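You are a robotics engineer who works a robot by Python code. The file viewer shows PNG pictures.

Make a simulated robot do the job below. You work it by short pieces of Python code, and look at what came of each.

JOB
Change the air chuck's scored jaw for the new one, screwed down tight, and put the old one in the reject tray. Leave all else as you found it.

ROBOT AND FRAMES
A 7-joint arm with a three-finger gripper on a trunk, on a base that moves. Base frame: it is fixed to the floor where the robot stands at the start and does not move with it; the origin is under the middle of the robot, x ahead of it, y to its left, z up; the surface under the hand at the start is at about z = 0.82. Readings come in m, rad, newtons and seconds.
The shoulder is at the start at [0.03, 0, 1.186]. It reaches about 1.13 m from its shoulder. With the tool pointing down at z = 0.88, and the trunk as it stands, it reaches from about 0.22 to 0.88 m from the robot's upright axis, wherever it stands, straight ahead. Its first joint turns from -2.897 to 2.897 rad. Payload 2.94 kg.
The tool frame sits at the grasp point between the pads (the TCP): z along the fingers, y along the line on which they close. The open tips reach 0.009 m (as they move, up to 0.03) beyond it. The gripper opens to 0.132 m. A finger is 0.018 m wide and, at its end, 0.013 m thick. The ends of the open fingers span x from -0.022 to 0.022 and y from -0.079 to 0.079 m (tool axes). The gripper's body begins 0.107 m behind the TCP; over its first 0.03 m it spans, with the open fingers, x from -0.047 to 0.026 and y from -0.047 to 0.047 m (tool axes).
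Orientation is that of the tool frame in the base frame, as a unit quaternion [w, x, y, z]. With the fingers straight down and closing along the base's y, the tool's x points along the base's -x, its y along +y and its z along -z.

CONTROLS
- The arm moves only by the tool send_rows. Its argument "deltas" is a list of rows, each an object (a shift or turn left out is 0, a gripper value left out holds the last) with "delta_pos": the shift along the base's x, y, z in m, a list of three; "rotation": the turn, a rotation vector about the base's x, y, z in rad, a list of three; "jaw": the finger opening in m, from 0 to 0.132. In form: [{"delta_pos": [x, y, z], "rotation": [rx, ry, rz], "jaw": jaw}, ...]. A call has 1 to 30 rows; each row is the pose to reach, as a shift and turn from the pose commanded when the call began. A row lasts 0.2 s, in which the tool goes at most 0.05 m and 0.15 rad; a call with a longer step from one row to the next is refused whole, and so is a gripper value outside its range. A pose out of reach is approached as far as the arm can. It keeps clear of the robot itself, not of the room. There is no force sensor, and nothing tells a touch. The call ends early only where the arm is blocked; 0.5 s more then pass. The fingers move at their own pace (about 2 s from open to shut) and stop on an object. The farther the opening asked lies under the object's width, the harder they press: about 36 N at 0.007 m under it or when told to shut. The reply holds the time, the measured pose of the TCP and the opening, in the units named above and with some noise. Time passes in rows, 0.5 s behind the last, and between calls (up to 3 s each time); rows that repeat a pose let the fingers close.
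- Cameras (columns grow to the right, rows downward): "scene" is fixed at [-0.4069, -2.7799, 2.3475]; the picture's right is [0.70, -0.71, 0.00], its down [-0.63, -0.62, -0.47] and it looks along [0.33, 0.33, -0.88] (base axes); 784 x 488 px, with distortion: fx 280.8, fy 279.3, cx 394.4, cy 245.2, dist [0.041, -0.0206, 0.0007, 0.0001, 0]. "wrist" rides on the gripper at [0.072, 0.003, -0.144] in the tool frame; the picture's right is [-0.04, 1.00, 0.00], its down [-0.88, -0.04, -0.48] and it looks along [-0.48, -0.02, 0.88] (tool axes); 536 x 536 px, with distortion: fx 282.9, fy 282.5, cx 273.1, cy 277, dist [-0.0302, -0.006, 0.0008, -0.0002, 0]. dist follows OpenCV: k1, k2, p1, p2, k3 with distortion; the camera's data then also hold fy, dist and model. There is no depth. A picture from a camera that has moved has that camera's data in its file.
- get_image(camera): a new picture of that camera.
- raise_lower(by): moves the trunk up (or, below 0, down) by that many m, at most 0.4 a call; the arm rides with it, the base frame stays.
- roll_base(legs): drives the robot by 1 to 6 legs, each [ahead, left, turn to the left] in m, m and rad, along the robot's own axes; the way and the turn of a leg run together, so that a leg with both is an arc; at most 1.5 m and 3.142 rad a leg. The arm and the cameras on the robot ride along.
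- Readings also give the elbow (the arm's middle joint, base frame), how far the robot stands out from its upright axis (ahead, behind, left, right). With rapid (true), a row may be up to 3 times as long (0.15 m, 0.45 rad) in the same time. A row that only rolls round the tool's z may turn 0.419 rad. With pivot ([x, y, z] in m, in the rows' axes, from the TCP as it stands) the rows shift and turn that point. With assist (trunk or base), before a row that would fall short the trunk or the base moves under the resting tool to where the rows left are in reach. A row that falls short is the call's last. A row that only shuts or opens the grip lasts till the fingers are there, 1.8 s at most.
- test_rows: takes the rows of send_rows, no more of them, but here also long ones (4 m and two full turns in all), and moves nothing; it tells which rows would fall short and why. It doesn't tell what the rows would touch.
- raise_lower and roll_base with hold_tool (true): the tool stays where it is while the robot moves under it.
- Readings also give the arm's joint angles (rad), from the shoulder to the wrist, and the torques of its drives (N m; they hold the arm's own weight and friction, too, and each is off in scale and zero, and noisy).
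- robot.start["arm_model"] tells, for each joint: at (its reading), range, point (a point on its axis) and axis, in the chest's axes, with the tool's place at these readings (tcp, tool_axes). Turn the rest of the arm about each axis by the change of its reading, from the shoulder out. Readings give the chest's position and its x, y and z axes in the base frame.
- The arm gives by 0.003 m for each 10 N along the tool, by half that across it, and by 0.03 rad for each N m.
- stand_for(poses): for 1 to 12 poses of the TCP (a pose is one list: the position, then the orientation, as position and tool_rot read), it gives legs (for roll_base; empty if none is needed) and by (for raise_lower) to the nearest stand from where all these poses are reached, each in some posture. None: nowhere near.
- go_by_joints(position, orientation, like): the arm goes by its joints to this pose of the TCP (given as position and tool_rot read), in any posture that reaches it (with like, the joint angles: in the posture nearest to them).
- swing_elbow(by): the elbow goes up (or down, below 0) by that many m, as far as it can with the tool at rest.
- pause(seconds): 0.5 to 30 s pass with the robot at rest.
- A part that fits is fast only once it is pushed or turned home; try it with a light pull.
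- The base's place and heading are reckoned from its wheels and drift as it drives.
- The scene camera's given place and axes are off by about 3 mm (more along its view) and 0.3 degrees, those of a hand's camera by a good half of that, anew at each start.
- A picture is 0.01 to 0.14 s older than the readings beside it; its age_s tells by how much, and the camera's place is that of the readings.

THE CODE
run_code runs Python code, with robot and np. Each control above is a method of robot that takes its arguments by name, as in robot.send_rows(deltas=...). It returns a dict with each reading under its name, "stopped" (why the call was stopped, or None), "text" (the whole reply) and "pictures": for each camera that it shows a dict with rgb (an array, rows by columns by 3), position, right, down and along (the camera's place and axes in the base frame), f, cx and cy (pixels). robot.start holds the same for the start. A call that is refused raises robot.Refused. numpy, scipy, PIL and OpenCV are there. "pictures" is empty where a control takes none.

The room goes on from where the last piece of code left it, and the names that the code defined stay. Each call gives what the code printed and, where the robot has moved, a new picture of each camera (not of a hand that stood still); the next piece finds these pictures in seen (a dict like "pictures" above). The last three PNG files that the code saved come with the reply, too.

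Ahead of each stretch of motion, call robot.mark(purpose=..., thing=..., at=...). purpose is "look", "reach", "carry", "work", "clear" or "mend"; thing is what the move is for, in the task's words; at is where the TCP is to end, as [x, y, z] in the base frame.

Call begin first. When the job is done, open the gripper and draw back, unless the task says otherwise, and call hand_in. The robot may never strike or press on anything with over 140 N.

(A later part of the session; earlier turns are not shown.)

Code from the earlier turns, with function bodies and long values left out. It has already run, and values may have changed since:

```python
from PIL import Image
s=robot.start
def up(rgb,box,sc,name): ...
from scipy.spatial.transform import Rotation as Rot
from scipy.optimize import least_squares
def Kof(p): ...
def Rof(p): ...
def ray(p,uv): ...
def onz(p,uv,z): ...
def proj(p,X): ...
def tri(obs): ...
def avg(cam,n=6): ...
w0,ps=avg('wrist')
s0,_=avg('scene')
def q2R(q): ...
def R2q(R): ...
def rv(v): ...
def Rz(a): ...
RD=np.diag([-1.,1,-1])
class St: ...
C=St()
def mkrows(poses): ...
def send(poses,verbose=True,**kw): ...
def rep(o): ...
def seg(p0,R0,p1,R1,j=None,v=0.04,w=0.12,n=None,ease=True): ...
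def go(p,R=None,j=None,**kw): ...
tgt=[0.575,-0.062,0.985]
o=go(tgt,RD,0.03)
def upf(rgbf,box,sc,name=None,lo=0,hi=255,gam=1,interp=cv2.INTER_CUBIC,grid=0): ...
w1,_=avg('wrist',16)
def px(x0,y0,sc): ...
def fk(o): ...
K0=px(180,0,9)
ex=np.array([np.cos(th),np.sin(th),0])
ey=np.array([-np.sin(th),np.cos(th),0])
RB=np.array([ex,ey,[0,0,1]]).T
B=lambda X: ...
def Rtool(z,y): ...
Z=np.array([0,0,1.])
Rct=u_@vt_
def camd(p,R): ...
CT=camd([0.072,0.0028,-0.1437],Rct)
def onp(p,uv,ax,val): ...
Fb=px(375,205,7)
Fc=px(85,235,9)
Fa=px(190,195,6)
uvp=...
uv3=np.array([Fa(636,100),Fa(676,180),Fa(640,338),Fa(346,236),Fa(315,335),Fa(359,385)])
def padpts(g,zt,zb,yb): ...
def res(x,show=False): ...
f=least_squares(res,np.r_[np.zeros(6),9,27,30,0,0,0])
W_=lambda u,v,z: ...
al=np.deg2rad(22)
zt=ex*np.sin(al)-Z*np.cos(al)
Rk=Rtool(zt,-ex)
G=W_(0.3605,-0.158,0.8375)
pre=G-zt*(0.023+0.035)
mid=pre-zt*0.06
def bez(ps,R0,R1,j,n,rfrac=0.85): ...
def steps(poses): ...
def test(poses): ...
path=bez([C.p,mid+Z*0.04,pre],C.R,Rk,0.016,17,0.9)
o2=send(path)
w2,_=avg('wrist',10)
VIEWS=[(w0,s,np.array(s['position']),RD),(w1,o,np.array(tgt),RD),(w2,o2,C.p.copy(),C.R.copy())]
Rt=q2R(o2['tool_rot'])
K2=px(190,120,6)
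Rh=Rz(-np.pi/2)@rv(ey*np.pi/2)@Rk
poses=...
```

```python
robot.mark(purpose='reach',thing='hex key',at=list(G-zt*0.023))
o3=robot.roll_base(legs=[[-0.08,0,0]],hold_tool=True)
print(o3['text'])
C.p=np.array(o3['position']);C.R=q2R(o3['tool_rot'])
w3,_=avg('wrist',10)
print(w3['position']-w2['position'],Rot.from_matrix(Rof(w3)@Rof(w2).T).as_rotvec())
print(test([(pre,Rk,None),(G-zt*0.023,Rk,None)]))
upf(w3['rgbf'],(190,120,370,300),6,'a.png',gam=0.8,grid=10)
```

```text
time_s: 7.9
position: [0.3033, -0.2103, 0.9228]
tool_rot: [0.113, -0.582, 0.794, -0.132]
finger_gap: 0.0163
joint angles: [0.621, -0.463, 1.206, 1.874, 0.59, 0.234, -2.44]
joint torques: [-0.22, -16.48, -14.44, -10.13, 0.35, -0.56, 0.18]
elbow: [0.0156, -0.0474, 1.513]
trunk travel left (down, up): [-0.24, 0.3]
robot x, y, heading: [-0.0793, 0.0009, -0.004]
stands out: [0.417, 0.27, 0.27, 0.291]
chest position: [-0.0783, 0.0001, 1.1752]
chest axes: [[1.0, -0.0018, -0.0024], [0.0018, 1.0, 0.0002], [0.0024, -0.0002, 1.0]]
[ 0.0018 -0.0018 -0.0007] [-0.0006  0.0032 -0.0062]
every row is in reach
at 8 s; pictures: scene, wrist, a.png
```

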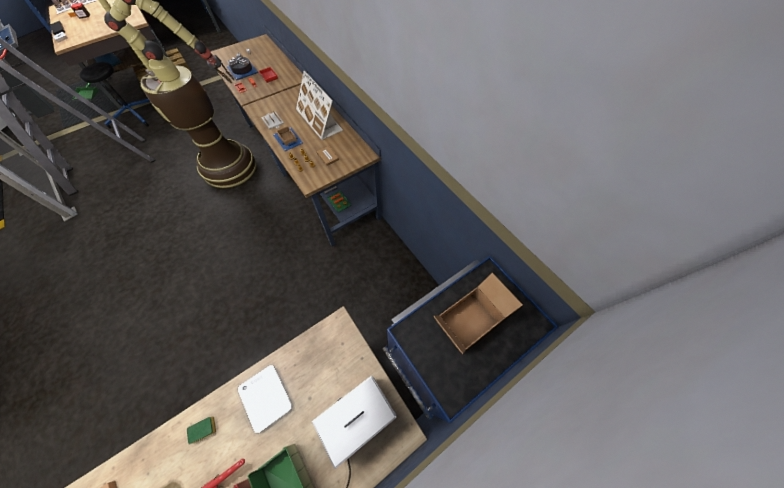

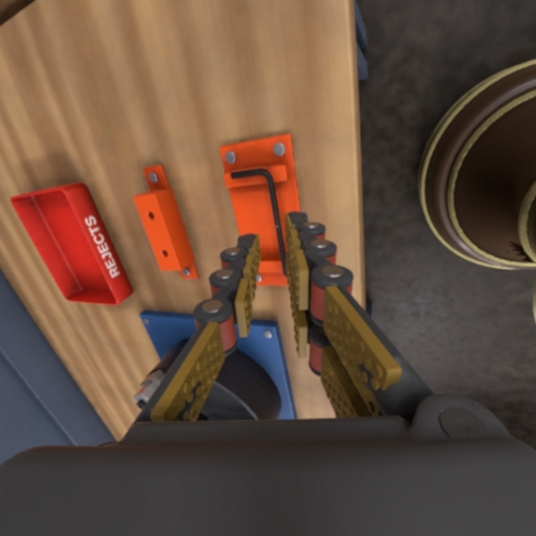

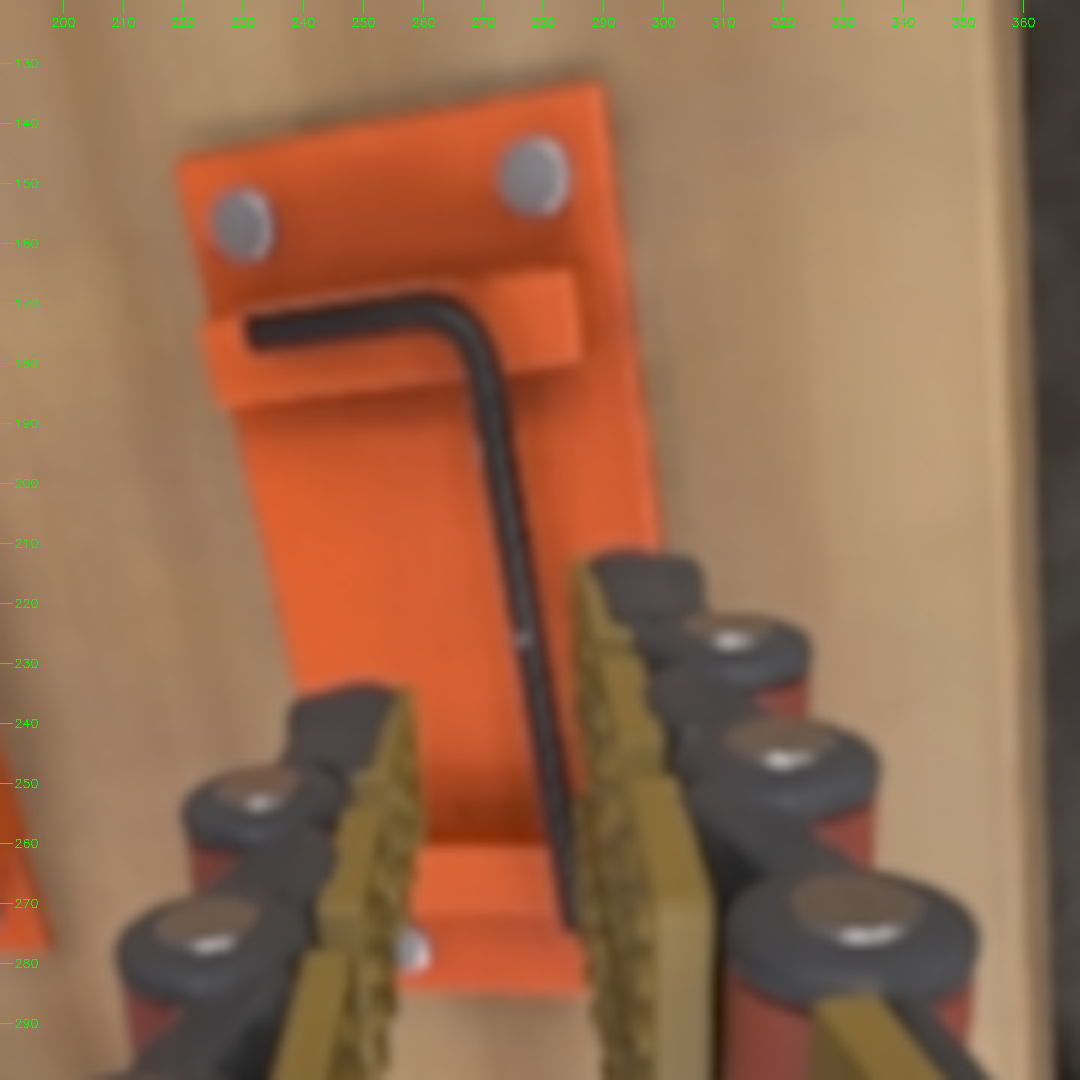

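```python
src=r'''
import numpy as np, cv2
from scipy.ndimage import map_coordinates
from scipy.optimize import least_squares
# scene parameters (m, rad); bench coordinates u,v turned by th
SP=dict(th=np.deg2rad(-10.2),pu0=0.389,pu1=0.588,pv0=-0.034,pv1=0.196,pz=0.830,cu=0.4875,cv=0.0795,cr=0.085,cz=0.888,br=0.016,phi=np.deg2rad(-70.0),
 j0=0.0215,j1=0.0825,j2=0.0345,jw=0.0125,zb=0.917,zt=0.929,s0=0.018,s1=0.086,sw=0.0165,zs=0.900,r1=0.047,r2=0.073,hr=0.005,zh=0.923,
 tu=0.486,tv=-0.151,tl=0.040,tw=0.015,tz=0.846,thv=0.020,thr=0.0035,ru0=0.343,ru1=0.408,rv0=-0.2175,rv1=-0.0815,rz=0.825,rlz=0.835,rlu0=0.3478,rlu1=0.4036,rlv0=-0.1965,rlv1=-0.1025,rlw=0.012)
def rotz(a): c,s=np.cos(a),np.sin(a); return np.array([[c,-s,0],[s,c,0],[0,0,1.]])
def chuckc(P): return rotz(P['th'])@np.array([P['cu'],P['cv'],0])
def jawT(P,k): return rotz(P['phi']+k*2*np.pi/3),chuckc(P)
def rect(T,a0,a1,b0,b1,z,n1,n2,m=0.12,sides=(0,1,2,3)):
    R,t=T;out=[]
    c=[(a0,b0),(a1,b0),(a1,b1),(a0,b1)]
    for i in sides:
        p,q=np.array(c[i]),np.array(c[(i+1)%4]);n=n1 if i%2==0 else n2
        s=np.linspace(m,1-m,n)[:,None];X=np.c_[p+(q-p)*s,np.full(n,z)];d=np.r_[(q-p)/np.linalg.norm(q-p),0]
        out.append((X@R.T+t,np.tile(R@d,(n,1))))
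    return np.vstack([o[0] for o in out]),np.vstack([o[1] for o in out])
def circ(c,r,n):
    a=np.arange(n)*2*np.pi/n
    return np.array(c)+r*np.c_[np.cos(a),np.sin(a),0*a],np.c_[-np.sin(a),np.cos(a),0*a]
def edges(P,jaws=(0,1,2),screws=((1,1),(1,2),(2,1),(2,2),(0,1),(0,2))):
    TB=(rotz(P['th']),np.zeros(3));cc=chuckc(P);E={}
    E['plate']=rect(TB,P['pu0'],P['pu1'],P['pv0'],P['pv1'],P['pz'],24,24,0.04)
    E['chuck']=circ(cc+[0,0,P['cz']],P['cr'],72);E['bore']=circ(cc+[0,0,P['cz']],P['br'],20)
    for k in range(3):
        T=jawT(P,k)
        if k in jaws:
            E['body%d'%k]=rect(T,P['j2'],P['j1'],-P['jw'],P['jw'],P['zb'],12,7,0.12,(0,1,2))
            E['step%d'%k]=rect(T,P['j0'],P['j2'],-P['jw'],P['jw'],P['zt'],4,8,0.2)
        E['seat%d'%k]=rect(T,P['s0'],P['s1'],-P['sw'],P['sw'],P['zs'],10,5,0.12)
    for k,i in screws:
        R,t=jawT(P,k);E['scr%d%d'%(k,i)]=circ(R@np.array([P['r%d'%i],0,P['zh']])+t,P['hr'],12)
    E['stand']=rect(TB,P['tu']-P['tw'],P['tu']+P['tw'],P['tv']-P['tl'],P['tv']+P['tl'],P['tz'],6,16,0.1)
    for i,sg in enumerate((-1,1)): E['hole%d'%i]=circ(TB[0]@np.array([P['tu'],P['tv']+sg*P['thv'],P['tz']]),P['thr'],10)
    E['rack']=rect(TB,P['ru0'],P['ru1'],P['rv0'],P['rv1'],P['rz'],8,16,0.08)
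    E['rail0']=rect(TB,P['rlu0'],P['rlu1'],P['rlv0'],P['rlv0']+P['rlw'],P['rlz'],8,3,0.2,(1,2,3))
    E['rail1']=rect(TB,P['rlu0'],P['rlu1'],P['rlv1']-P['rlw'],P['rlv1'],P['rlz'],8,3,0.2)
    return E
def solids(P,jaws=(0,1,2),screws=((1,1),(1,2),(2,1),(2,2),(0,1),(0,2))):
    TB=(rotz(P['th']),np.zeros(3));bx=[];cy=[(chuckc(P),P['cr'],P['pz'],P['cz'])]
    for k in range(3):
        T=jawT(P,k);bx.append((T,[P['s0'],-P['sw'],P['cz']],[P['s1'],P['sw'],P['zs']]))
        if k in jaws: bx+=[(T,[P['j0'],-P['jw'],P['zs']],[P['j1'],P['jw'],P['zb']]),(T,[P['j0'],-P['jw'],P['zb']],[P['j2'],P['jw'],P['zt']])]
    for k,i in screws:
        R,t=jawT(P,k);cy.append((R@np.array([P['r%d'%i],0,0])+t,P['hr'],P['zb'],P['zh']))
    bx+=[(TB,[P['tu']-P['tw'],P['tv']-P['tl'],.82],[P['tu']+P['tw'],P['tv']+P['tl'],P['tz']]),(TB,[P['rlu0'],P['rlv0'],.82],[P['rlu1'],P['rlv0']+P['rlw'],P['rlz']]),(TB,[P['rlu0'],P['rlv1']-P['rlw'],.82],[P['rlu1'],P['rlv1'],P['rlz']])]
    return bx,cy
def occluded(X,o,bx,cy,eps=0.0003):
    D=o-X;occ=np.zeros(len(X),bool)
    for (R,t),lo,hi in bx:
        a=(X-t)@R;d=D@R;d=np.where(np.abs(d)<1e-12,1e-12,d)
        t0=(np.array(lo)+eps-a)/d;t1=(np.array(hi)-eps-a)/d
        tn=np.minimum(t0,t1).max(1);tf=np.maximum(t0,t1).min(1);occ|=(tn<tf)&(tf>0)&(tn<1)
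    for c,r,z0,z1 in cy:
        a=X[:,:2]-c[:2];d=D[:,:2];A=(d*d).sum(1)+1e-14;Bq=(a*d).sum(1);Cq=(a*a).sum(1)-(r-eps)**2;ds=Bq*Bq-A*Cq
        sq=np.sqrt(np.maximum(ds,0));u0=(z0+eps-X[:,2])/D[:,2];u1=(z1-eps-X[:,2])/D[:,2]
        tn=np.maximum((-Bq-sq)/A,np.minimum(u0,u1));tf=np.minimum((-Bq+sq)/A,np.maximum(u0,u1));occ|=(ds>0)&(tn<tf)&(tf>0)&(tn<1)
    return occ
FX,FY,CX,CY=282.9,282.5,273.1,277.0;DK=(-0.0302,-0.006,0.0008,-0.0002)
def pj(T,X):
    R,t=T;c=(np.asarray(X,float).reshape(-1,3)-t)@R;z=np.maximum(c[:,2],1e-4);x=c[:,0]/z;y=c[:,1]/z;r2=np.minimum(x*x+y*y,4)
    k=1+DK[0]*r2+DK[1]*r2*r2
    return np.c_[FX*(x*k+2*DK[2]*x*y+DK[3]*(r2+2*x*x))+CX,FY*(y*k+DK[2]*(r2+2*y*y)+2*DK[3]*x*y)+CY]
def lin(rgbf): return (np.asarray(rgbf,np.float32)/255)
def measure(img,uv,nr,rng=2.5,thr=0.02):
    s=np.arange(-rng-.75,rng+.76,.25);tg=np.c_[-nr[:,1],nr[:,0]];prof=0
    for dt in (-.8,0,.8):
        q=uv[:,None,:]+nr[:,None,:]*s[None,:,None]+tg[:,None,:]*dt
        prof=prof+np.stack([map_coordinates(img[c],[q[...,1],q[...,0]],order=3,prefilter=False,mode='nearest') for c in range(3)],-1)/3
    g=np.linalg.norm(prof[:,4:]-prof[:,:-4],axis=2)/np.sqrt(3);sc=s[2:-2]
    i=np.argmax(g*np.exp(-(sc/(rng*1.5))**2/2*0)[None],1);ok=(i>0)&(i<len(sc)-1);i=np.clip(i,1,len(sc)-2);k=np.arange(len(i))
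    a,b,c=g[k,i-1],g[k,i],g[k,i+1];off=sc[i]+.25*np.clip(.5*(a-c)/np.minimum(a-2*b+c,-1e-9),-1,1)
    return off,ok&(b>thr),b
def prep(rgbf):
    from scipy.ndimage import spline_filter
    return [spline_filter(lin(rgbf)[...,c],3) for c in range(3)]
'''
open('vis.py','w').write(src); exec(src)
MNT=[rv(f.x[3:6]*1e-3)@Rct, CT['position']+f.x[:3]*1e-3]   # camera in the tool frame (fitted)
NOM=[Rct,CT['position'].copy()]
def tool_from_given(w):
    R=Rof(w)@NOM[0].T; return R,np.array(w['position'])-R@NOM[1]
def cam_from_tool(R,p): return R@MNT[0],p+R@MNT[1]
def tool_from_cam(T): R=T[0]@MNT[0].T; return R,T[1]-R@MNT[1]
def tipz(g): return np.interp(g,[0,0.016,0.03,0.06,0.09,0.132],[0.0275,0.028,0.028,0.026,0.021,0.008])
def handmask(g,extra=None):
    m=np.zeros((536,536),np.uint8);zt_=tipz(g)
    def hull(Pts): cv2.fillConvexPoly(m,cv2.convexHull(np.round(pj(MNT,Pts)).astype(np.int32)),1)
    for xs,sg in (((-.024,.024),1),((-.011,.011),-1)):
        hull([[x,sg*y,z] for x in xs for y,z in ((g/2-.001,zt_+.002),(g/2+.015,zt_+.002),(g/2+.022,zt_-.025),(g/2+.026,zt_-.085),(g/2-.001,zt_-.085))])
        hull([[x,sg*y,z] for x in xs for y,z in ((g/2,zt_-.07),(g/2+.028,zt_-.07),(.05,-.11),(.012,-.11))])
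    m[392:]=1
    if extra is not None:
        for Pts in extra: hull(Pts)
    return cv2.dilate(m,np.ones((7,7),np.uint8))
class View:
    def __init__(v,w,gap,o=None,grp=1,jaws=(0,1,2),screws=((1,1),(1,2),(2,1),(2,2),(0,1),(0,2)),extra=None,skip=()):
        v.w=w;v.img=prep(w['rgbf']);v.gap=gap;v.o=o;v.grp=grp;v.jaws=jaws;v.screws=screws;v.mask=handmask(gap,extra);v.skip=skip
        v.given=tool_from_given(w);v.T=cam_from_tool(*v.given);v.cmd=(C.R.copy(),C.p.copy())
    def pts(v,P):
        E=edges(P,v.jaws,v.screws);ks=[k for k in E if not k.startswith(tuple(v.skip))] if v.skip else list(E)
        v.lab=np.concatenate([[k]*len(E[k][0]) for k in ks])
        return np.vstack([E[k][0] for k in ks]),np.vstack([E[k][1] for k in ks])
    def meas(v,P,rng):
        X,D=v.pts(P);uv=pj(v.T,X);t=pj(v.T,X+D*1e-4)-uv;t/=np.linalg.norm(t,axis=1)[:,None]+1e-12;nr=np.c_[-t[:,1],t[:,0]]
        ok=(uv.min(1)>5)&(uv.max(1)<530)&(((X-v.T[1])@v.T[0])[:,2]>0.05)
        iu=np.clip(np.round(uv).astype(int),0,535);ok&=v.mask[iu[:,1],iu[:,0]]==0
        ok&=~occluded(X,v.T[1],*solids(P,v.jaws,v.screws))
        idx=np.where(ok)[0];off,good,b=measure(v.img,uv[idx],nr[idx],rng)
        v.idx=idx[good];v.nr=nr[v.idx];v.tg=uv[v.idx]+v.nr*off[good,None];v.wt=np.clip(b[good]/0.08,0.3,1)
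        v.wt*=np.where(np.char.startswith(v.lab[v.idx],'seat')|np.char.startswith(v.lab[v.idx],'scr')|np.char.startswith(v.lab[v.idx],'rail'),0.5,1)
    def res(v,X,T): return ((pj(T,X[v.idx])-v.tg)*v.nr).sum(1)*v.wt
    def fit(v,P,rngs=(6,4,2.5,1.5,1.5)):
        X,_=v.pts(P)
        for rng in rngs:
            v.meas(P,rng);T0=v.T;c0=X[v.idx].mean(0)
            mk=lambda x:(rv(x[3:]*1e-3)@T0[0],c0+rv(x[3:]*1e-3)@(T0[1]-c0)+x[:3]*1e-3)
            r=least_squares(lambda x:np.r_[v.res(X,mk(x)),x[3:]*0.03,x[:3]*0.02],np.zeros(6),loss='cauchy',f_scale=0.15*rng);v.T=mk(r.x)
        e=v.res(X,v.T)/v.wt;v.mad=np.median(np.abs(e));return len(e),round(float(v.mad),3)
    def draw(v,P,box,sc,name=None,gam=0.8,pts=None):
        a=upf(v.w['rgbf'],box,sc,gam=gam,grid=10 if sc>4 else 50);X,_=v.pts(P);uv=pj(v.T,X)
        f_=lambda q:(int((q[0]-box[0]+.5)*sc),int((q[1]-box[1]+.5)*sc))
        for q in uv[v.idx]: cv2.circle(a,f_(q),1,(0,255,0),-1)
        if pts is not None:
            for q in pj(v.T,pts): cv2.circle(a,f_(q),1,(255,0,255),-1)
        if name: Image.fromarray(a).save(name)
        return a
V=[View(w0,0.132,s,0),View(w1,0.03,o,0),View(w2,0.016,o2,0),View(w3,0.016,o3,1)]
for v in V: print(v.fit(SP))
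V[0].draw(SP,(170,0,536,260),3,'a.png');V[1].draw(SP,(0,0,500,260),3,'b.png');V[3].draw(SP,(110,110,330,420),4,'c.png')
```

```text
(482, 0.48)
(339, 0.436)
(122, 0.302)
(122, 0.267)
at 8 s; pictures: a.png, b.png, c.png
```

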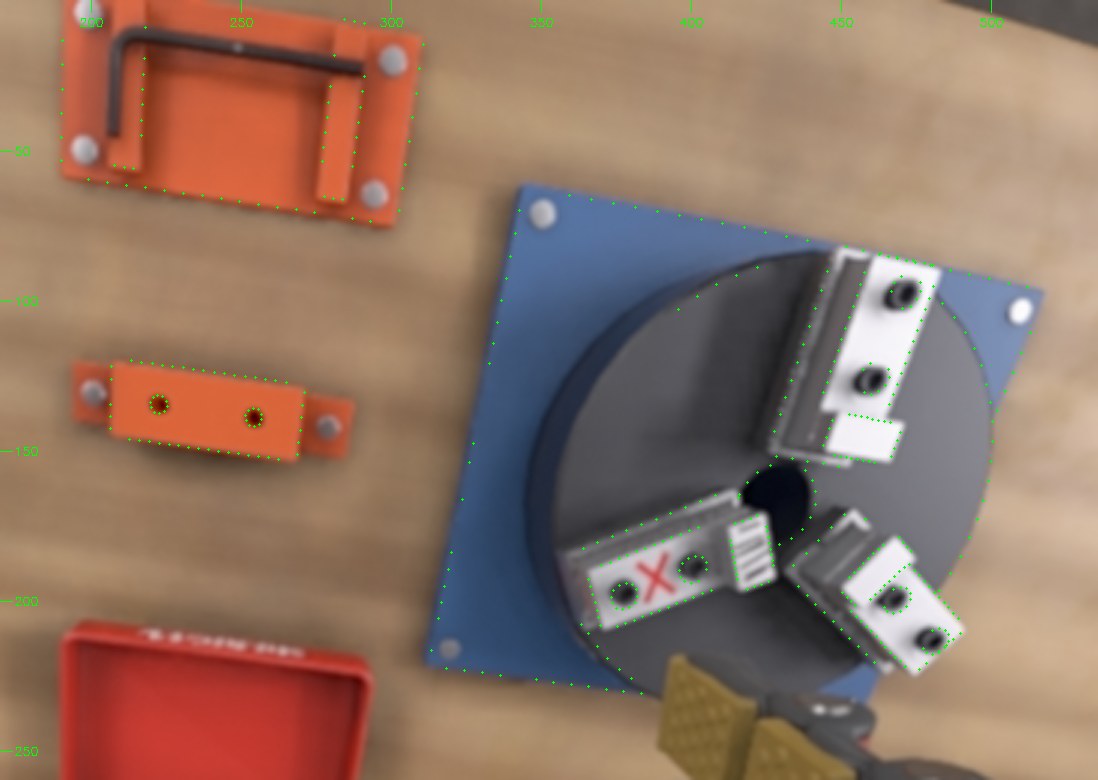

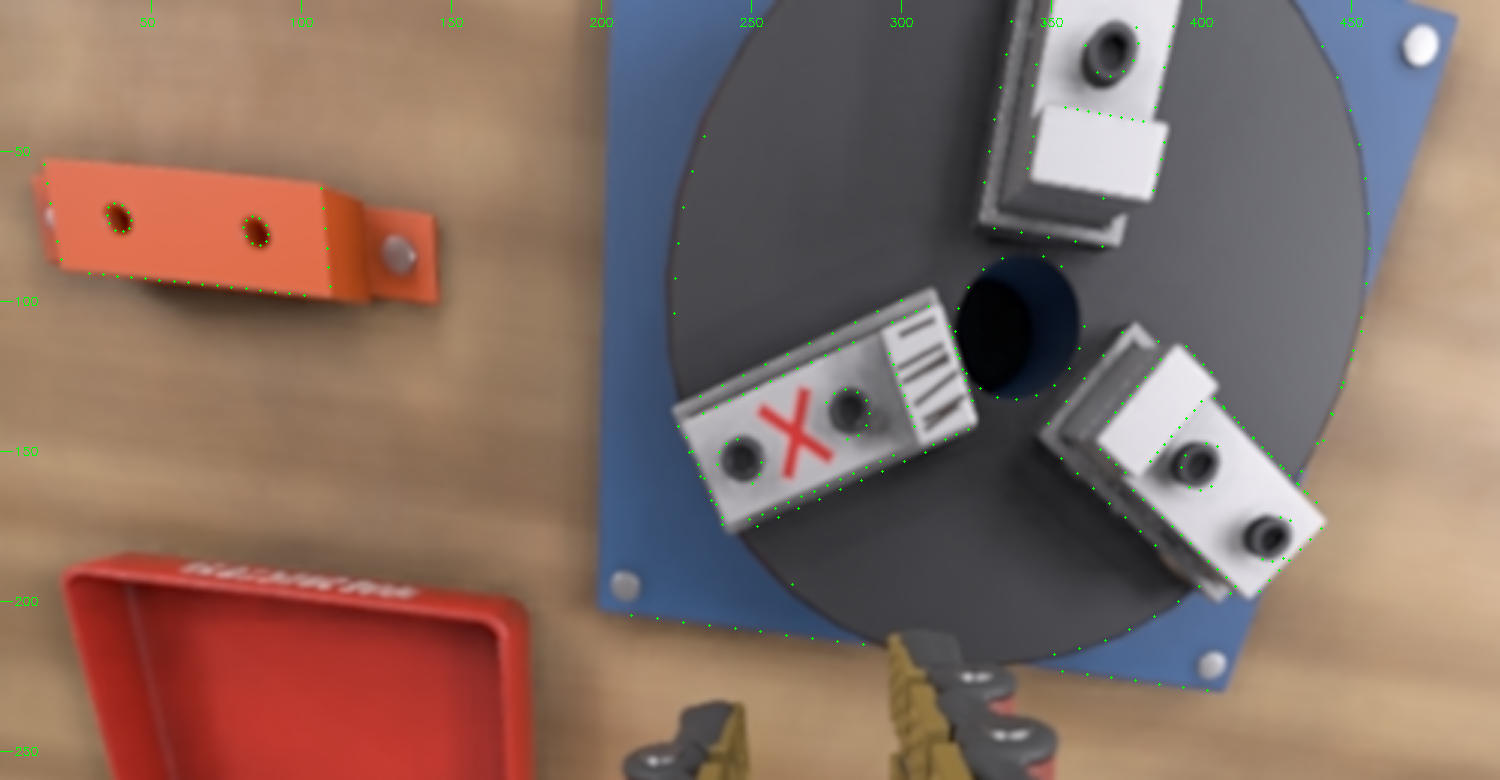

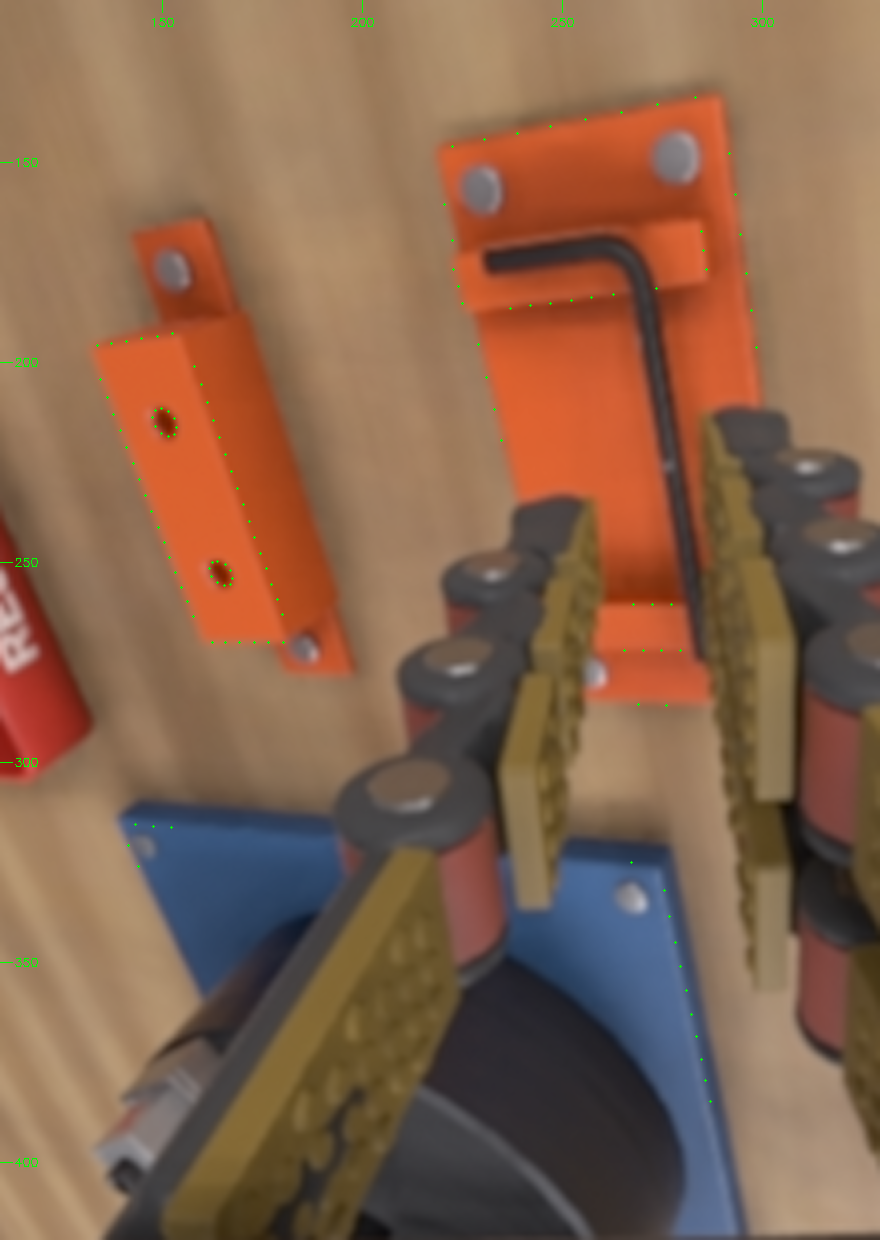

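```python
SP['ztab']=0.82
_edges0=edges
def edges(P,jaws=(0,1,2),screws=((1,1),(1,2),(2,1),(2,2),(0,1),(0,2))):
    E=_edges0(P,jaws,screws);TB=(rotz(P['th']),np.zeros(3))
    E['platb']=rect(TB,P['pu0'],P['pu1'],P['pv0'],P['pv1'],P['ztab'],24,24,0.04)
    E['racb']=rect(TB,P['ru0'],P['ru1'],P['rv0'],P['rv1'],P['ztab'],8,16,0.08)
    return E
def meas(v,P,rng):
    X,D=v.pts(P);uv=pj(v.T,X);t=pj(v.T,X+D*1e-4)-uv;t/=np.linalg.norm(t,axis=1)[:,None]+1e-12;nr=np.c_[-t[:,1],t[:,0]]
    ok=(uv.min(1)>5)&(uv.max(1)<530)&(((X-v.T[1])@v.T[0])[:,2]>0.05)
    iu=np.clip(np.round(uv).astype(int),0,535);ok&=v.mask[iu[:,1],iu[:,0]]==0
    ok&=~occluded(X,v.T[1],*solids(P,v.jaws,v.screws))
    outn=np.cross(D,Z);vd=v.T[1]-X;vd/=np.linalg.norm(vd,axis=1)[:,None];side=(outn*vd).sum(1)
    sw=lambda k:np.char.startswith(v.lab,k)
    ok&=~((sw('plate')|sw('rack'))&(side>0)); ok&=~((sw('platb')|sw('racb'))&(side<=0))
    ok&=~(sw('scr')&(side>0.05)); ok&=~((sw('chuck')|sw('seat'))&(side>0)&(side<0.1))
    idx=np.where(ok)[0];off,good,b=measure(v.img,uv[idx],nr[idx],rng)
    v.idx=idx[good];v.nr=nr[v.idx];v.tg=uv[v.idx]+v.nr*off[good,None];v.wt=np.clip(b[good]/0.08,0.3,1)
    v.wt*=np.where((sw('seat')|sw('scr')|sw('rail')|sw('racb')|sw('platb'))[v.idx],0.5,1)
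View.meas=meas
def padres(M,y):
    e=(pj(M,padpts(0.0659,y[0]*1e-3,(y[0]-y[1])*1e-3,y[3]*1e-3))-uvp).ravel()
    Q=padpts(0.01515+y[4]*1e-3,y[2]*1e-3,(y[2]-y[1])*1e-3,y[5]*1e-3)[[0,2,4,8,10,9]]
    return np.r_[e/0.7,(pj(M,Q)-uv3).ravel()/0.7,(y[0]-9)/1,y[3]/1,y[4]/0.5,y[5]/1]
GO={0:(np.eye(3),np.zeros(3)),1:(np.eye(3),np.zeros(3))}   # readings -> model frame
PY=f.x[6:].copy()
def bundle(V,rngs=(3,2,1.5),fixed=(),verbose=True):
    global PY
    keys=[k for k in SP if k not in fixed];nk=len(keys);n=len(V)
    for rng in rngs:
        for v in V: v.meas(SP,rng)
        T0=[v.T for v in V];P0=dict(SP);M0=list(MNT);G0=GO[1];c0=np.array([0.45,-0.1,0.9])
        def unpack(x):
            P=dict(P0)
            for k,d in zip(keys,x[:nk]):P[k]=P0[k]+d*1e-3
            Ts=[(rv(x[nk+6*i+3:nk+6*i+6]*1e-3)@T0[i][0],T0[i][1]+x[nk+6*i:nk+6*i+3]*1e-3) for i in range(n)]
            y=x[nk+6*n:];M=(rv(y[3:6]*1e-3)@M0[0],M0[1]+y[:3]*1e-3)
            Rg=rotz(y[8]*1e-3);Gq=(Rg@G0[0],c0+Rg@(G0[1]-c0)+np.r_[y[6:8],0]*1e-3)
            return P,Ts,M,Gq,PY+y[9:15]
        cache={}
        def R_(x):
            P,Ts,M,Gq,py=unpack(x);out=[];kk=x[:nk].tobytes()
            if kk not in cache:
                E=edges(P)
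                if len(cache)>3: cache.pop(list(cache)[-1])
                cache[kk]=E
            E=cache[kk]
            for v,T in zip(V,Ts):
                if not hasattr(v,'ks'): v.ks=list(dict.fromkeys(v.lab))
                e=v.res(np.vstack([E[k][0] for k in v.ks]),T)/0.35
                out.append(np.sign(e)*np.sqrt(np.log1p(e*e))*0.6)
                Rt=T[0]@M[0].T;pt=T[1]-Rt@M[1];Rg,tg=Gq if v.grp else GO[0]
                out+=[(pt-(Rg@v.given[1]+tg))/1e-3,Rot.from_matrix(Rt@(Rg@v.given[0]).T).as_rotvec()/3e-3]
            out+=[padres(M,py),(M[1]-NOM[1])/2.5e-3,Rot.from_matrix(M[0]@NOM[0].T).as_rotvec()/4e-3,x[:nk]/10,[(P['ztab']-0.82)/0.004],(Gq[0]@c0+Gq[1]-c0)[:2]/4e-3,[Gq[0][1,0]/0.008]]
            return np.concatenate(out)
        r=least_squares(R_,np.zeros(nk+6*n+15),max_nfev=12,diff_step=None)
        P,Ts,M,Gq,PY=unpack(r.x);SP.update(P);MNT[:]=M;GO[1]=Gq
        for v,T in zip(V,Ts):v.T=T
    if verbose:
        print({k:round(float(x*1e3),1) for k,x in SP.items()})
        print('mount',MNT[1],Rot.from_matrix(MNT[0]@NOM[0].T).as_rotvec(),'G',GO[1][0]@c0+GO[1][1]-c0,GO[1][0][1,0],'pads',PY)
        for v in V:
            Rt,pt=tool_from_cam(v.T);Rg,tg=GO[v.grp];X,_=v.pts(SP)
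            print(len(v.idx),np.median(np.abs(v.res(X,v.T)/v.wt)).round(2),'vs given',((pt-(Rg@v.given[1]+tg))*1e3).round(1),(Rot.from_matrix(Rt@(Rg@v.given[0]).T).as_rotvec()*1e3).round(0),'vs reading',((pt-(Rg@np.array(v.o['position'])+tg))*1e3).round(1))
import time;t0=time.time()
bundle(V,(3.5,2.5,1.5,1.5));print(time.time()-t0)
V[0].draw(SP,(170,0,536,260),3,'a.png');V[1].draw(SP,(190,0,500,240),4,'b.png')
```

```text
{'th': -179.5, 'pu0': 391.1, 'pu1': 590.3, 'pv0': -33.2, 'pv1': 196.2, 'pz': 829.7, 'cu': 490.5, 'cv': 81.3, 'cr': 87.3, 'cz': 883.5, 'br': 15.7, 'phi': -1225.6, 'j0': 21.9, 'j1': 82.0, 'j2': 34.7, 'jw': 12.0, 'zb': 916.4, 'zt': 928.2, 's0': 18.4, 's1': 85.2, 'sw': 16.2, 'zs': 898.4, 'r1': 46.2, 'r2': 72.1, 'hr': 4.7, 'zh': 920.8, 'tu': 490.8, 'tv': -148.1, 'tl': 39.9, 'tw': 14.2, 'tz': 843.8, 'thv': 20.0, 'thr': 3.3, 'ru0': 349.6, 'ru1': 412.1, 'rv0': -215.7, 'rv1': -80.6, 'rz': 822.4, 'rlz': 832.1, 'rlu0': 353.0, 'rlu1': 408.7, 'rlv0': -194.9, 'rlv1': -101.1, 'rlw': 12.0, 'ztab': 820.0}
mount [ 0.069   0.0036 -0.1395] [-0.0001 -0.0027  0.0004] G [-0.0019  0.0007  0.    ] -0.00014442495604905704 pads [ 8.3816 24.5368 28.2343  1.1105  0.0836  1.1269]
486 0.17 vs given [ 0.7 -0.3  0.1] [-1. -1.  2.] vs reading [-0.4 -0.3 -0.4]
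402 0.12 vs given [-0.8  0.4 -0.3] [ 0.  1. -2.] vs reading [ 0.7 -0.2 -0.8]
123 0.12 vs given [ 0.2 -0.2 -0. ] [ 0. -0. -1.] vs reading [-0.  -0.1  0.4]
121 0.12 vs given [-0.1  0.   0.2] [ 0. -0.  0.] vs reading [ 3.3 -1.6 -0.5]
15.963987827301025
at 8 s; pictures: a.png, b.png
```

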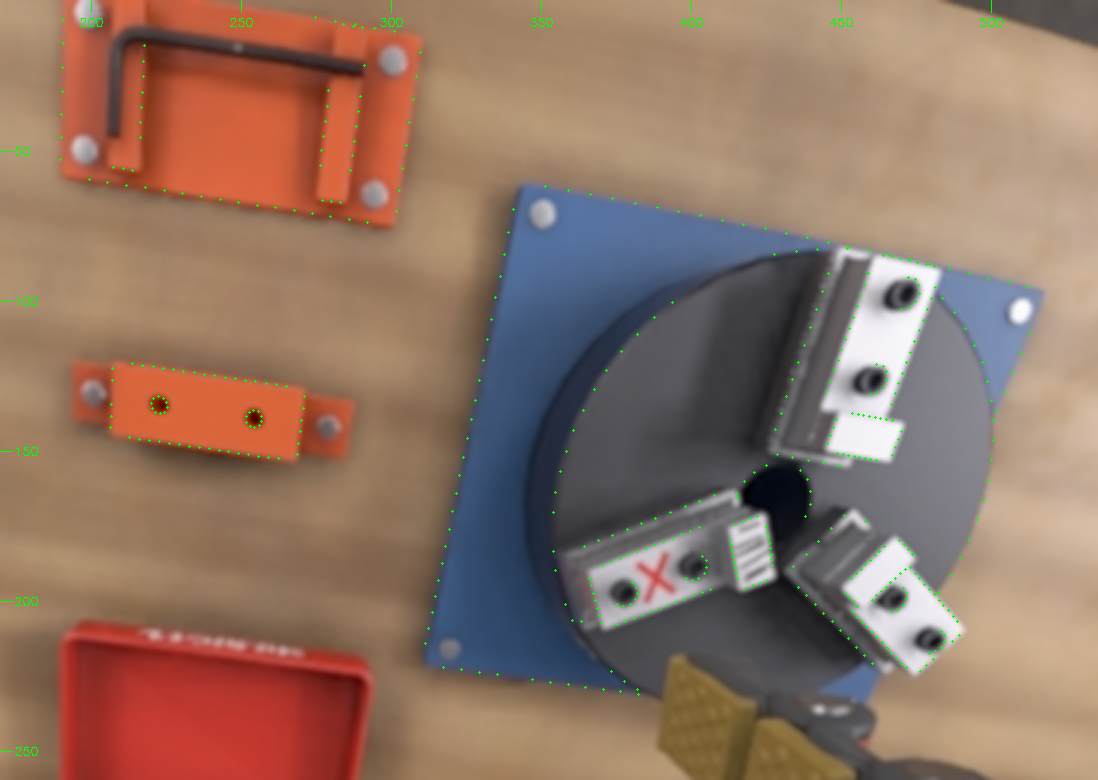

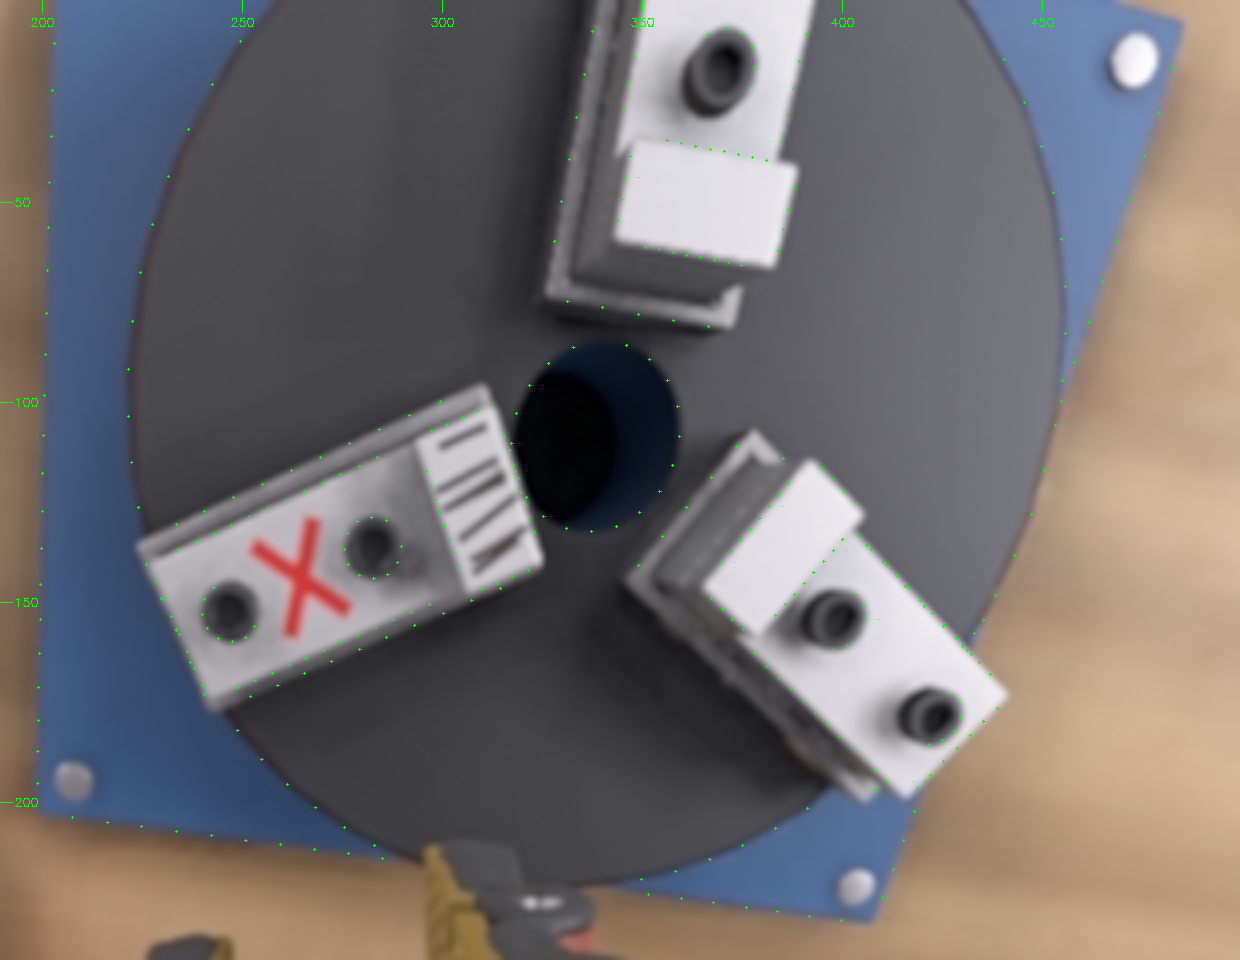

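```python
# key frame: origin at the corner of the two axes, z along the short arm (to its tip), long arm along -x
KP=dict(Ls=0.034,Ll=0.090,rb=0.009,rk=0.0026)
def keyline(K):
    rb=K['rb'];s_=np.linspace(rb+.001,K['Ls']-.002,12);l_=np.linspace(rb+.001,K['Ll']-.002,26);a=np.linspace(0.1,np.pi/2-.1,6)
    X=np.vstack([np.c_[0*s_,0*s_,s_],np.c_[-rb+rb*np.cos(a),0*a,rb-rb*np.sin(a)],np.c_[-l_,0*l_,0*l_]])
    D=np.vstack([np.tile([0,0,-1.],(12,1)),np.c_[-np.sin(a),0*a,-np.cos(a)],np.tile([-1.,0,0],(26,1))])
    return X,D
def keyedges(K,TK,Tc):
    X,D=keyline(K);X=X@TK[0].T+TK[1];D=D@TK[0].T;vd=X-Tc[1];n=np.cross(D,vd);n/=np.linalg.norm(n,axis=1)[:,None]
    Pn=[X+n*K['rk'],X-n*K['rk']];Dn=[D,D]
    for c,d in ((np.array([0,0,K['Ls']]),np.array([0,0,1.])),(np.array([-K['Ll'],0,0]),np.array([-1.,0,0]))):
        c=TK[0]@c+TK[1];d=TK[0]@d;v_=c-Tc[1];v_/=np.linalg.norm(v_);n_=np.cross(d,v_);n_/=np.linalg.norm(n_);m_=np.cross(n_,d)
        m_*=np.sign(m_@(d-(d@v_)*v_)+1e-9)
        a=np.array([-.5,0,.5]);Pn.append(c+K['rk']*(np.cos(a)[:,None]*m_+np.sin(a)[:,None]*n_));Dn.append(-np.sin(a)[:,None]*m_+np.cos(a)[:,None]*n_)
    return np.vstack(Pn),np.vstack(Dn)
TK=(np.array([-ey,np.cross(ex,-ey),ex]).T,W_(0.3665,-0.1925,0.8347))
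def fitkey(items,TK,K,free=(),rngs=(3,2,1.5,1.5),prior=None):
    K=dict(K)
    for rng in rngs:
        ms=[]
        for img,Tc,mask in items:
            X,D=keyedges(K,TK,Tc);uv=pj(Tc,X);t=pj(Tc,X+D*1e-4)-uv;t/=np.linalg.norm(t,axis=1)[:,None];nr=np.c_[-t[:,1],t[:,0]]
            iu=np.clip(np.round(uv).astype(int),0,535);idx=np.where((mask[iu[:,1],iu[:,0]]==0)&(uv.min(1)>4))[0]
            off,g,b=measure(img,uv[idx],nr[idx],rng);idx=idx[g];ms.append((idx,nr[idx],uv[idx]+nr[idx]*off[g,None]))
        T0=TK;K0_=dict(K)
        def un(x):
            K_=dict(K0_)
            for k,d in zip(free,x[6:]):K_[k]+=d*1e-3
            return (rv(x[3:6]*1e-2)@T0[0],T0[1]+x[:3]*1e-3),K_
        def R_(x):
            T,K_=un(x);out=[((pj(it[1],keyedges(K_,T,it[1])[0][idx])-tg)*nr).sum(1) for it,(idx,nr,tg) in zip(items,ms)]
            out=np.concatenate(out)/0.3;out=np.sign(out)*np.sqrt(np.log1p(out*out))
            return np.r_[out,x*0.05,prior(T) if prior else []]
        r=least_squares(R_,np.zeros(6+len(free)));TK,K=un(r.x)
    return TK,K,[len(m[0]) for m in ms],np.median(np.abs(r.fun)).round(2)
TK,KP,n_,e_=fitkey([(v.img,v.T,v.mask) for v in (V[0],V[2],V[3])],TK,KP,free=('Ls','Ll','rb','rk'))
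th=SP['th'];RB=rotz(th);ex,ey=RB[:,0],RB[:,1]
print(KP,n_,e_,B(TK[1]),(RB.T@TK[0]))
TK0=TK
V[3].draw(SP,(210,140,310,290),8,'a.png',pts=keyedges(KP,TK,V[3].T)[0]);V[0].draw(SP,(190,0,310,70),10,'b.png',pts=keyedges(KP,TK,V[0].T)[0])
```

```text
{'Ls': np.float64(0.03281196738611347), 'Ll': np.float64(0.09126799039313414), 'rb': np.float64(0.00825377078274125), 'rk': np.float64(0.0025033019472001233)} [94, 65, 66] 0.24 [ 0.3662 -0.1926  0.8341] [[ 0.0019  0.0055  1.    ]
 [-1.     -0.0001  0.0019]
 [ 0.0001 -1.      0.0055]]
at 8 s; pictures: a.png, b.png
```

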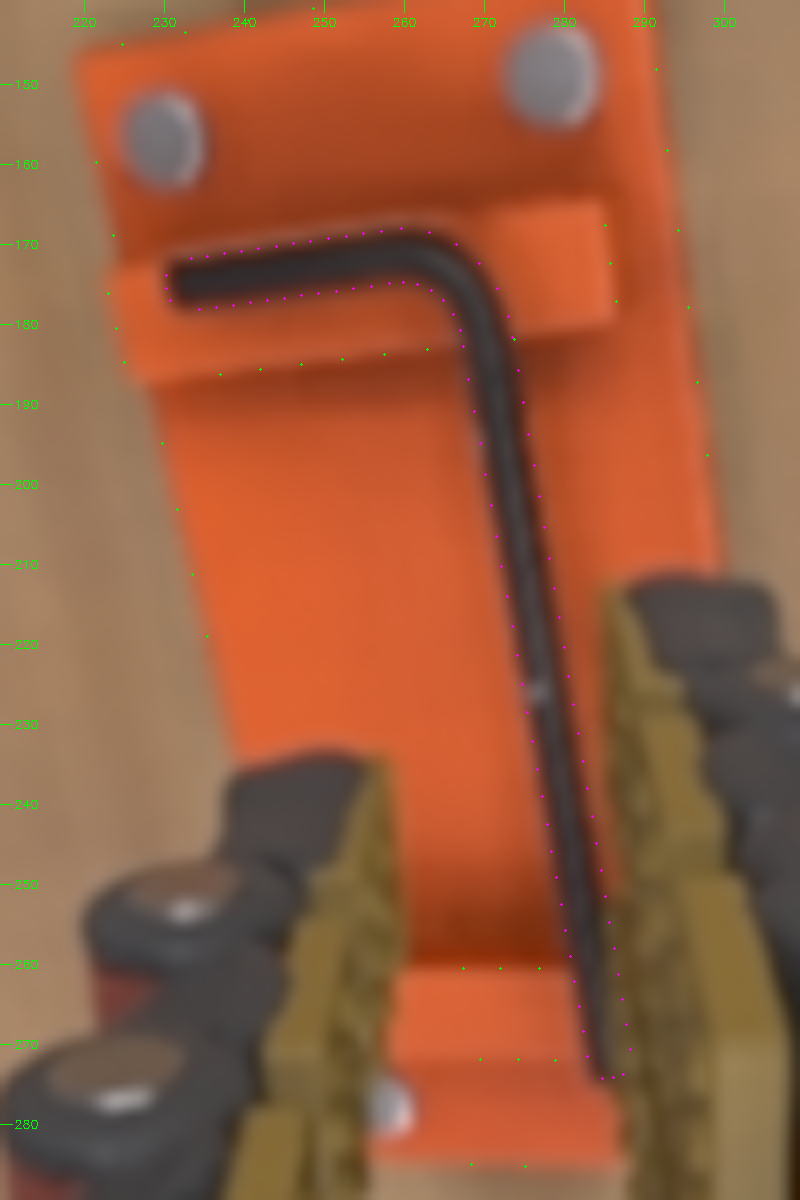

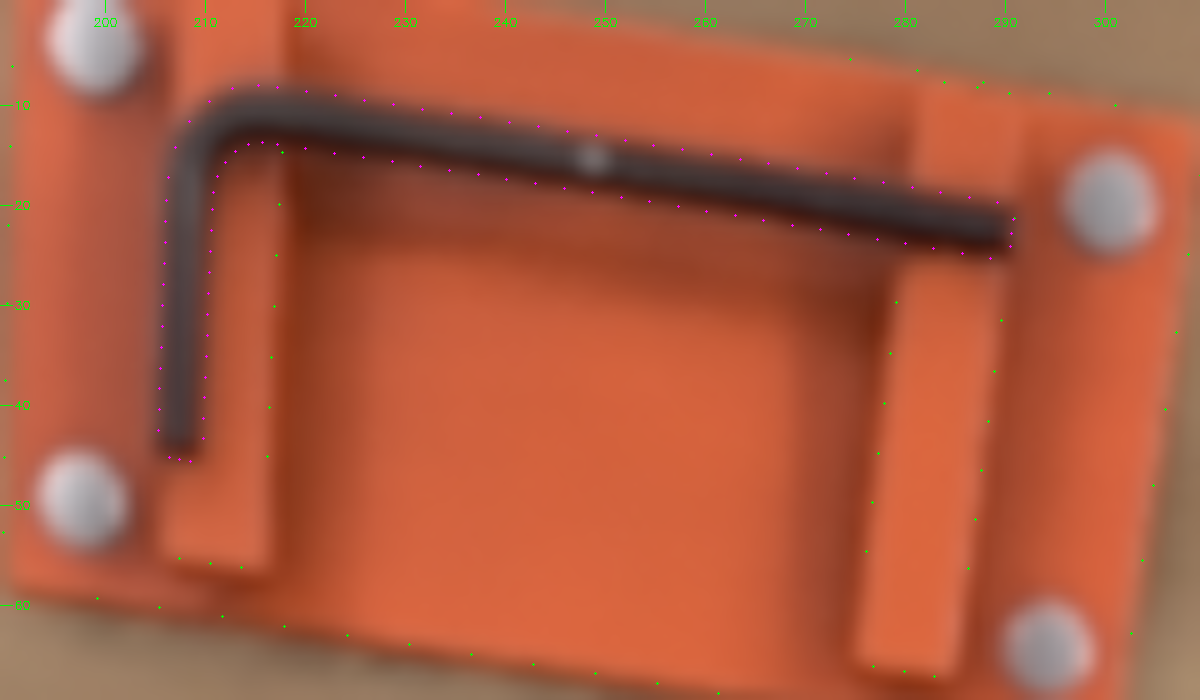

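```python
ALL=((1,1),(1,2),(2,1),(2,2),(0,1),(0,2))
STATE=dict(jaws=(0,1,2),screws=ALL,extra=None,skip=())
def look(n=8,verbose=True,rngs=(5,3,2,1.5),keep=True):
    w,_=avg('wrist',n); v=View(w,C.last['finger_gap'],C.last,1,**STATE)
    Rg,tg=GO[1]; v.T=cam_from_tool(Rg@v.given[0],Rg@v.given[1]+tg)
    r=v.fit(SP,rngs); Rt,pt=tool_from_cam(v.T); v.tool=(Rt,pt)
    v.ep=pt-C.p; v.er=Rot.from_matrix(Rt@C.R.T).as_rotvec()
    if verbose: print('fit',r,'tool-cmd mm',(v.ep*1e3).round(1),'mrad',(v.er*1e3).round(0),'| tool-given',((pt-Rg@v.given[1]-tg)*1e3).round(1),(Rot.from_matrix(Rt@(Rg@v.given[0]).T).as_rotvec()*1e3).round(0))
    if keep: V.append(v)
    return v
def safe(poses,**kw):
    for i in range(0,len(poses),30):
        pass
    sub=poses if len(poses)<=30 else [poses[int(round(k))] for k in np.linspace(0,len(poses)-1,30)]
    t=test(sub)
    if t!='every row is in reach': raise RuntimeError(t)
    return send(poses,**kw)
C.last=o3
C.R,C.p=tool_from_cam(V[3].T)
al=np.deg2rad(15)
zt=ex*np.sin(al)-Z*np.cos(al); Rk=Rtool(zt,-ex)
G=TK0[1]+ey*0.040
gp=G-zt*0.022
robot.mark(purpose='reach',thing='hex key',at=list(gp))
path=bez([C.p,gp-zt*0.04,gp-zt*0.016],C.R,Rk,0.012,5,0.9)
print(steps(path))
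safe(path)
v=look()
Rt,pt=v.tool; print('key in tool',(Rt.T@(G-pt)*1e3).round(1),Rt.T@TK0[0])
v.draw(SP,(190,120,370,300),6,'a.png',pts=keyedges(KP,TK0,v.T)[0])
```

```text
(np.float64(0.016239326622978834), np.float64(0.04989294555155094))
t 9.8 pos [ 0.3225 -0.2131  0.87  ] err mm [-1.   0.6 -0.8] rot mrad [-5. -4.  5.] gap 0.0119 
   q [0.585, -0.271, 1.232, 1.738, 0.49, 0.22, -2.447] tq [-0.95, -21.76, -14.85, -9.23, 0.26, -0.69, 0.1]
fit (118, 0.197) tool-cmd mm [-1.3  0.2 -1.3] mrad [-2. -1.  2.] | tool-given [ 1.1 -0.5 -0.3] [1. 1. 1.]
key in tool [-0.1 -1.6 37. ] [[ 1.     -0.0018 -0.0002]
 [ 0.0003  0.2545 -0.9671]
 [ 0.0018  0.9671  0.2545]]
at 10 s; pictures: scene, wrist, a.png
```

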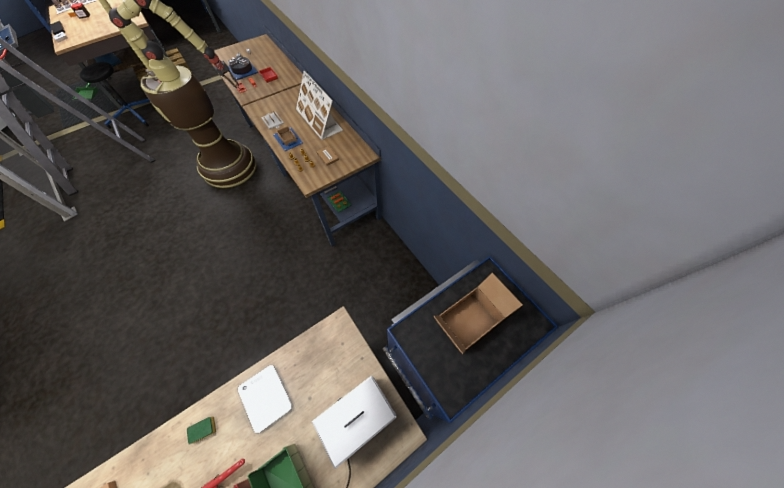

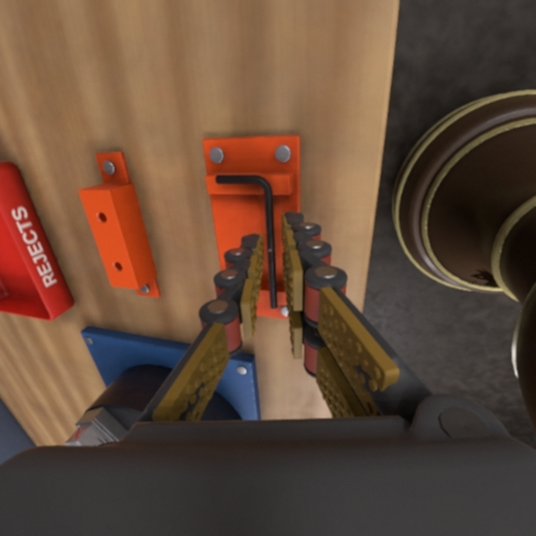

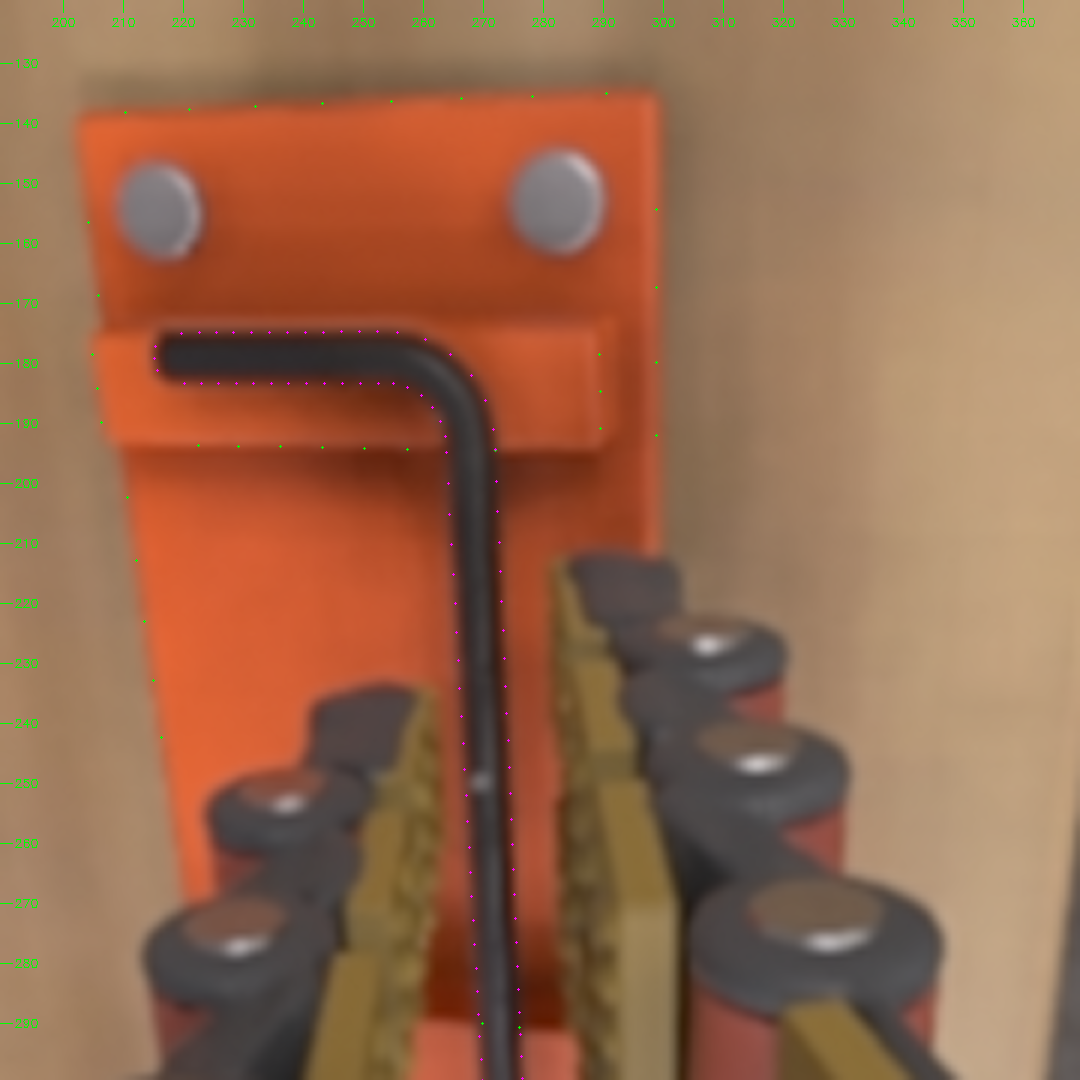

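```python
def sync(v,rot=True):
    C.p=v.tool[1].copy()
    if rot: C.R=v.tool[0].copy()
sync(v)
safe(seg(C.p,C.R,gp,Rk,0.012,n=3)+[(gp,Rk,0.012),(gp,Rk,0.0)])
robot.mark(purpose='carry',thing='hex key',at=list(gp+Z*0.05))
safe(seg(C.p,C.R,gp+Z*0.05+ex*0.01,Rk,0.0,n=4))
v=look()
v.draw(SP,(190,120,370,300),6,'a.png')
```

```text
t 11.8 pos [ 0.3277 -0.2125  0.8565] err mm [0.2 2.  1.2] rot mrad [-1.  1.  5.] gap 0.0057 
   q [0.576, -0.246, 1.262, 1.696, 0.508, 0.208, -2.457] tq [-0.69, -22.39, -15.1, -9.46, 0.22, -0.55, 0.17]
t 13.1 pos [ 0.3373 -0.2145  0.906 ] err mm [-0.1  1.7  0.7] rot mrad [-1.  1.  5.] gap 0.0057 
   q [0.565, -0.248, 1.098, 1.792, 0.372, 0.272, -2.309] tq [-0.19, -22.42, -14.9, -10.71, 0.29, -0.74, 0.14]
fit (116, 0.166) tool-cmd mm [-0.7  1.9  0.6] mrad [-4. -1.  2.] | tool-given [ 2.2 -0.8  0.2] [-3. -2. -3.]
at 13 s; pictures: scene, wrist, a.png
```

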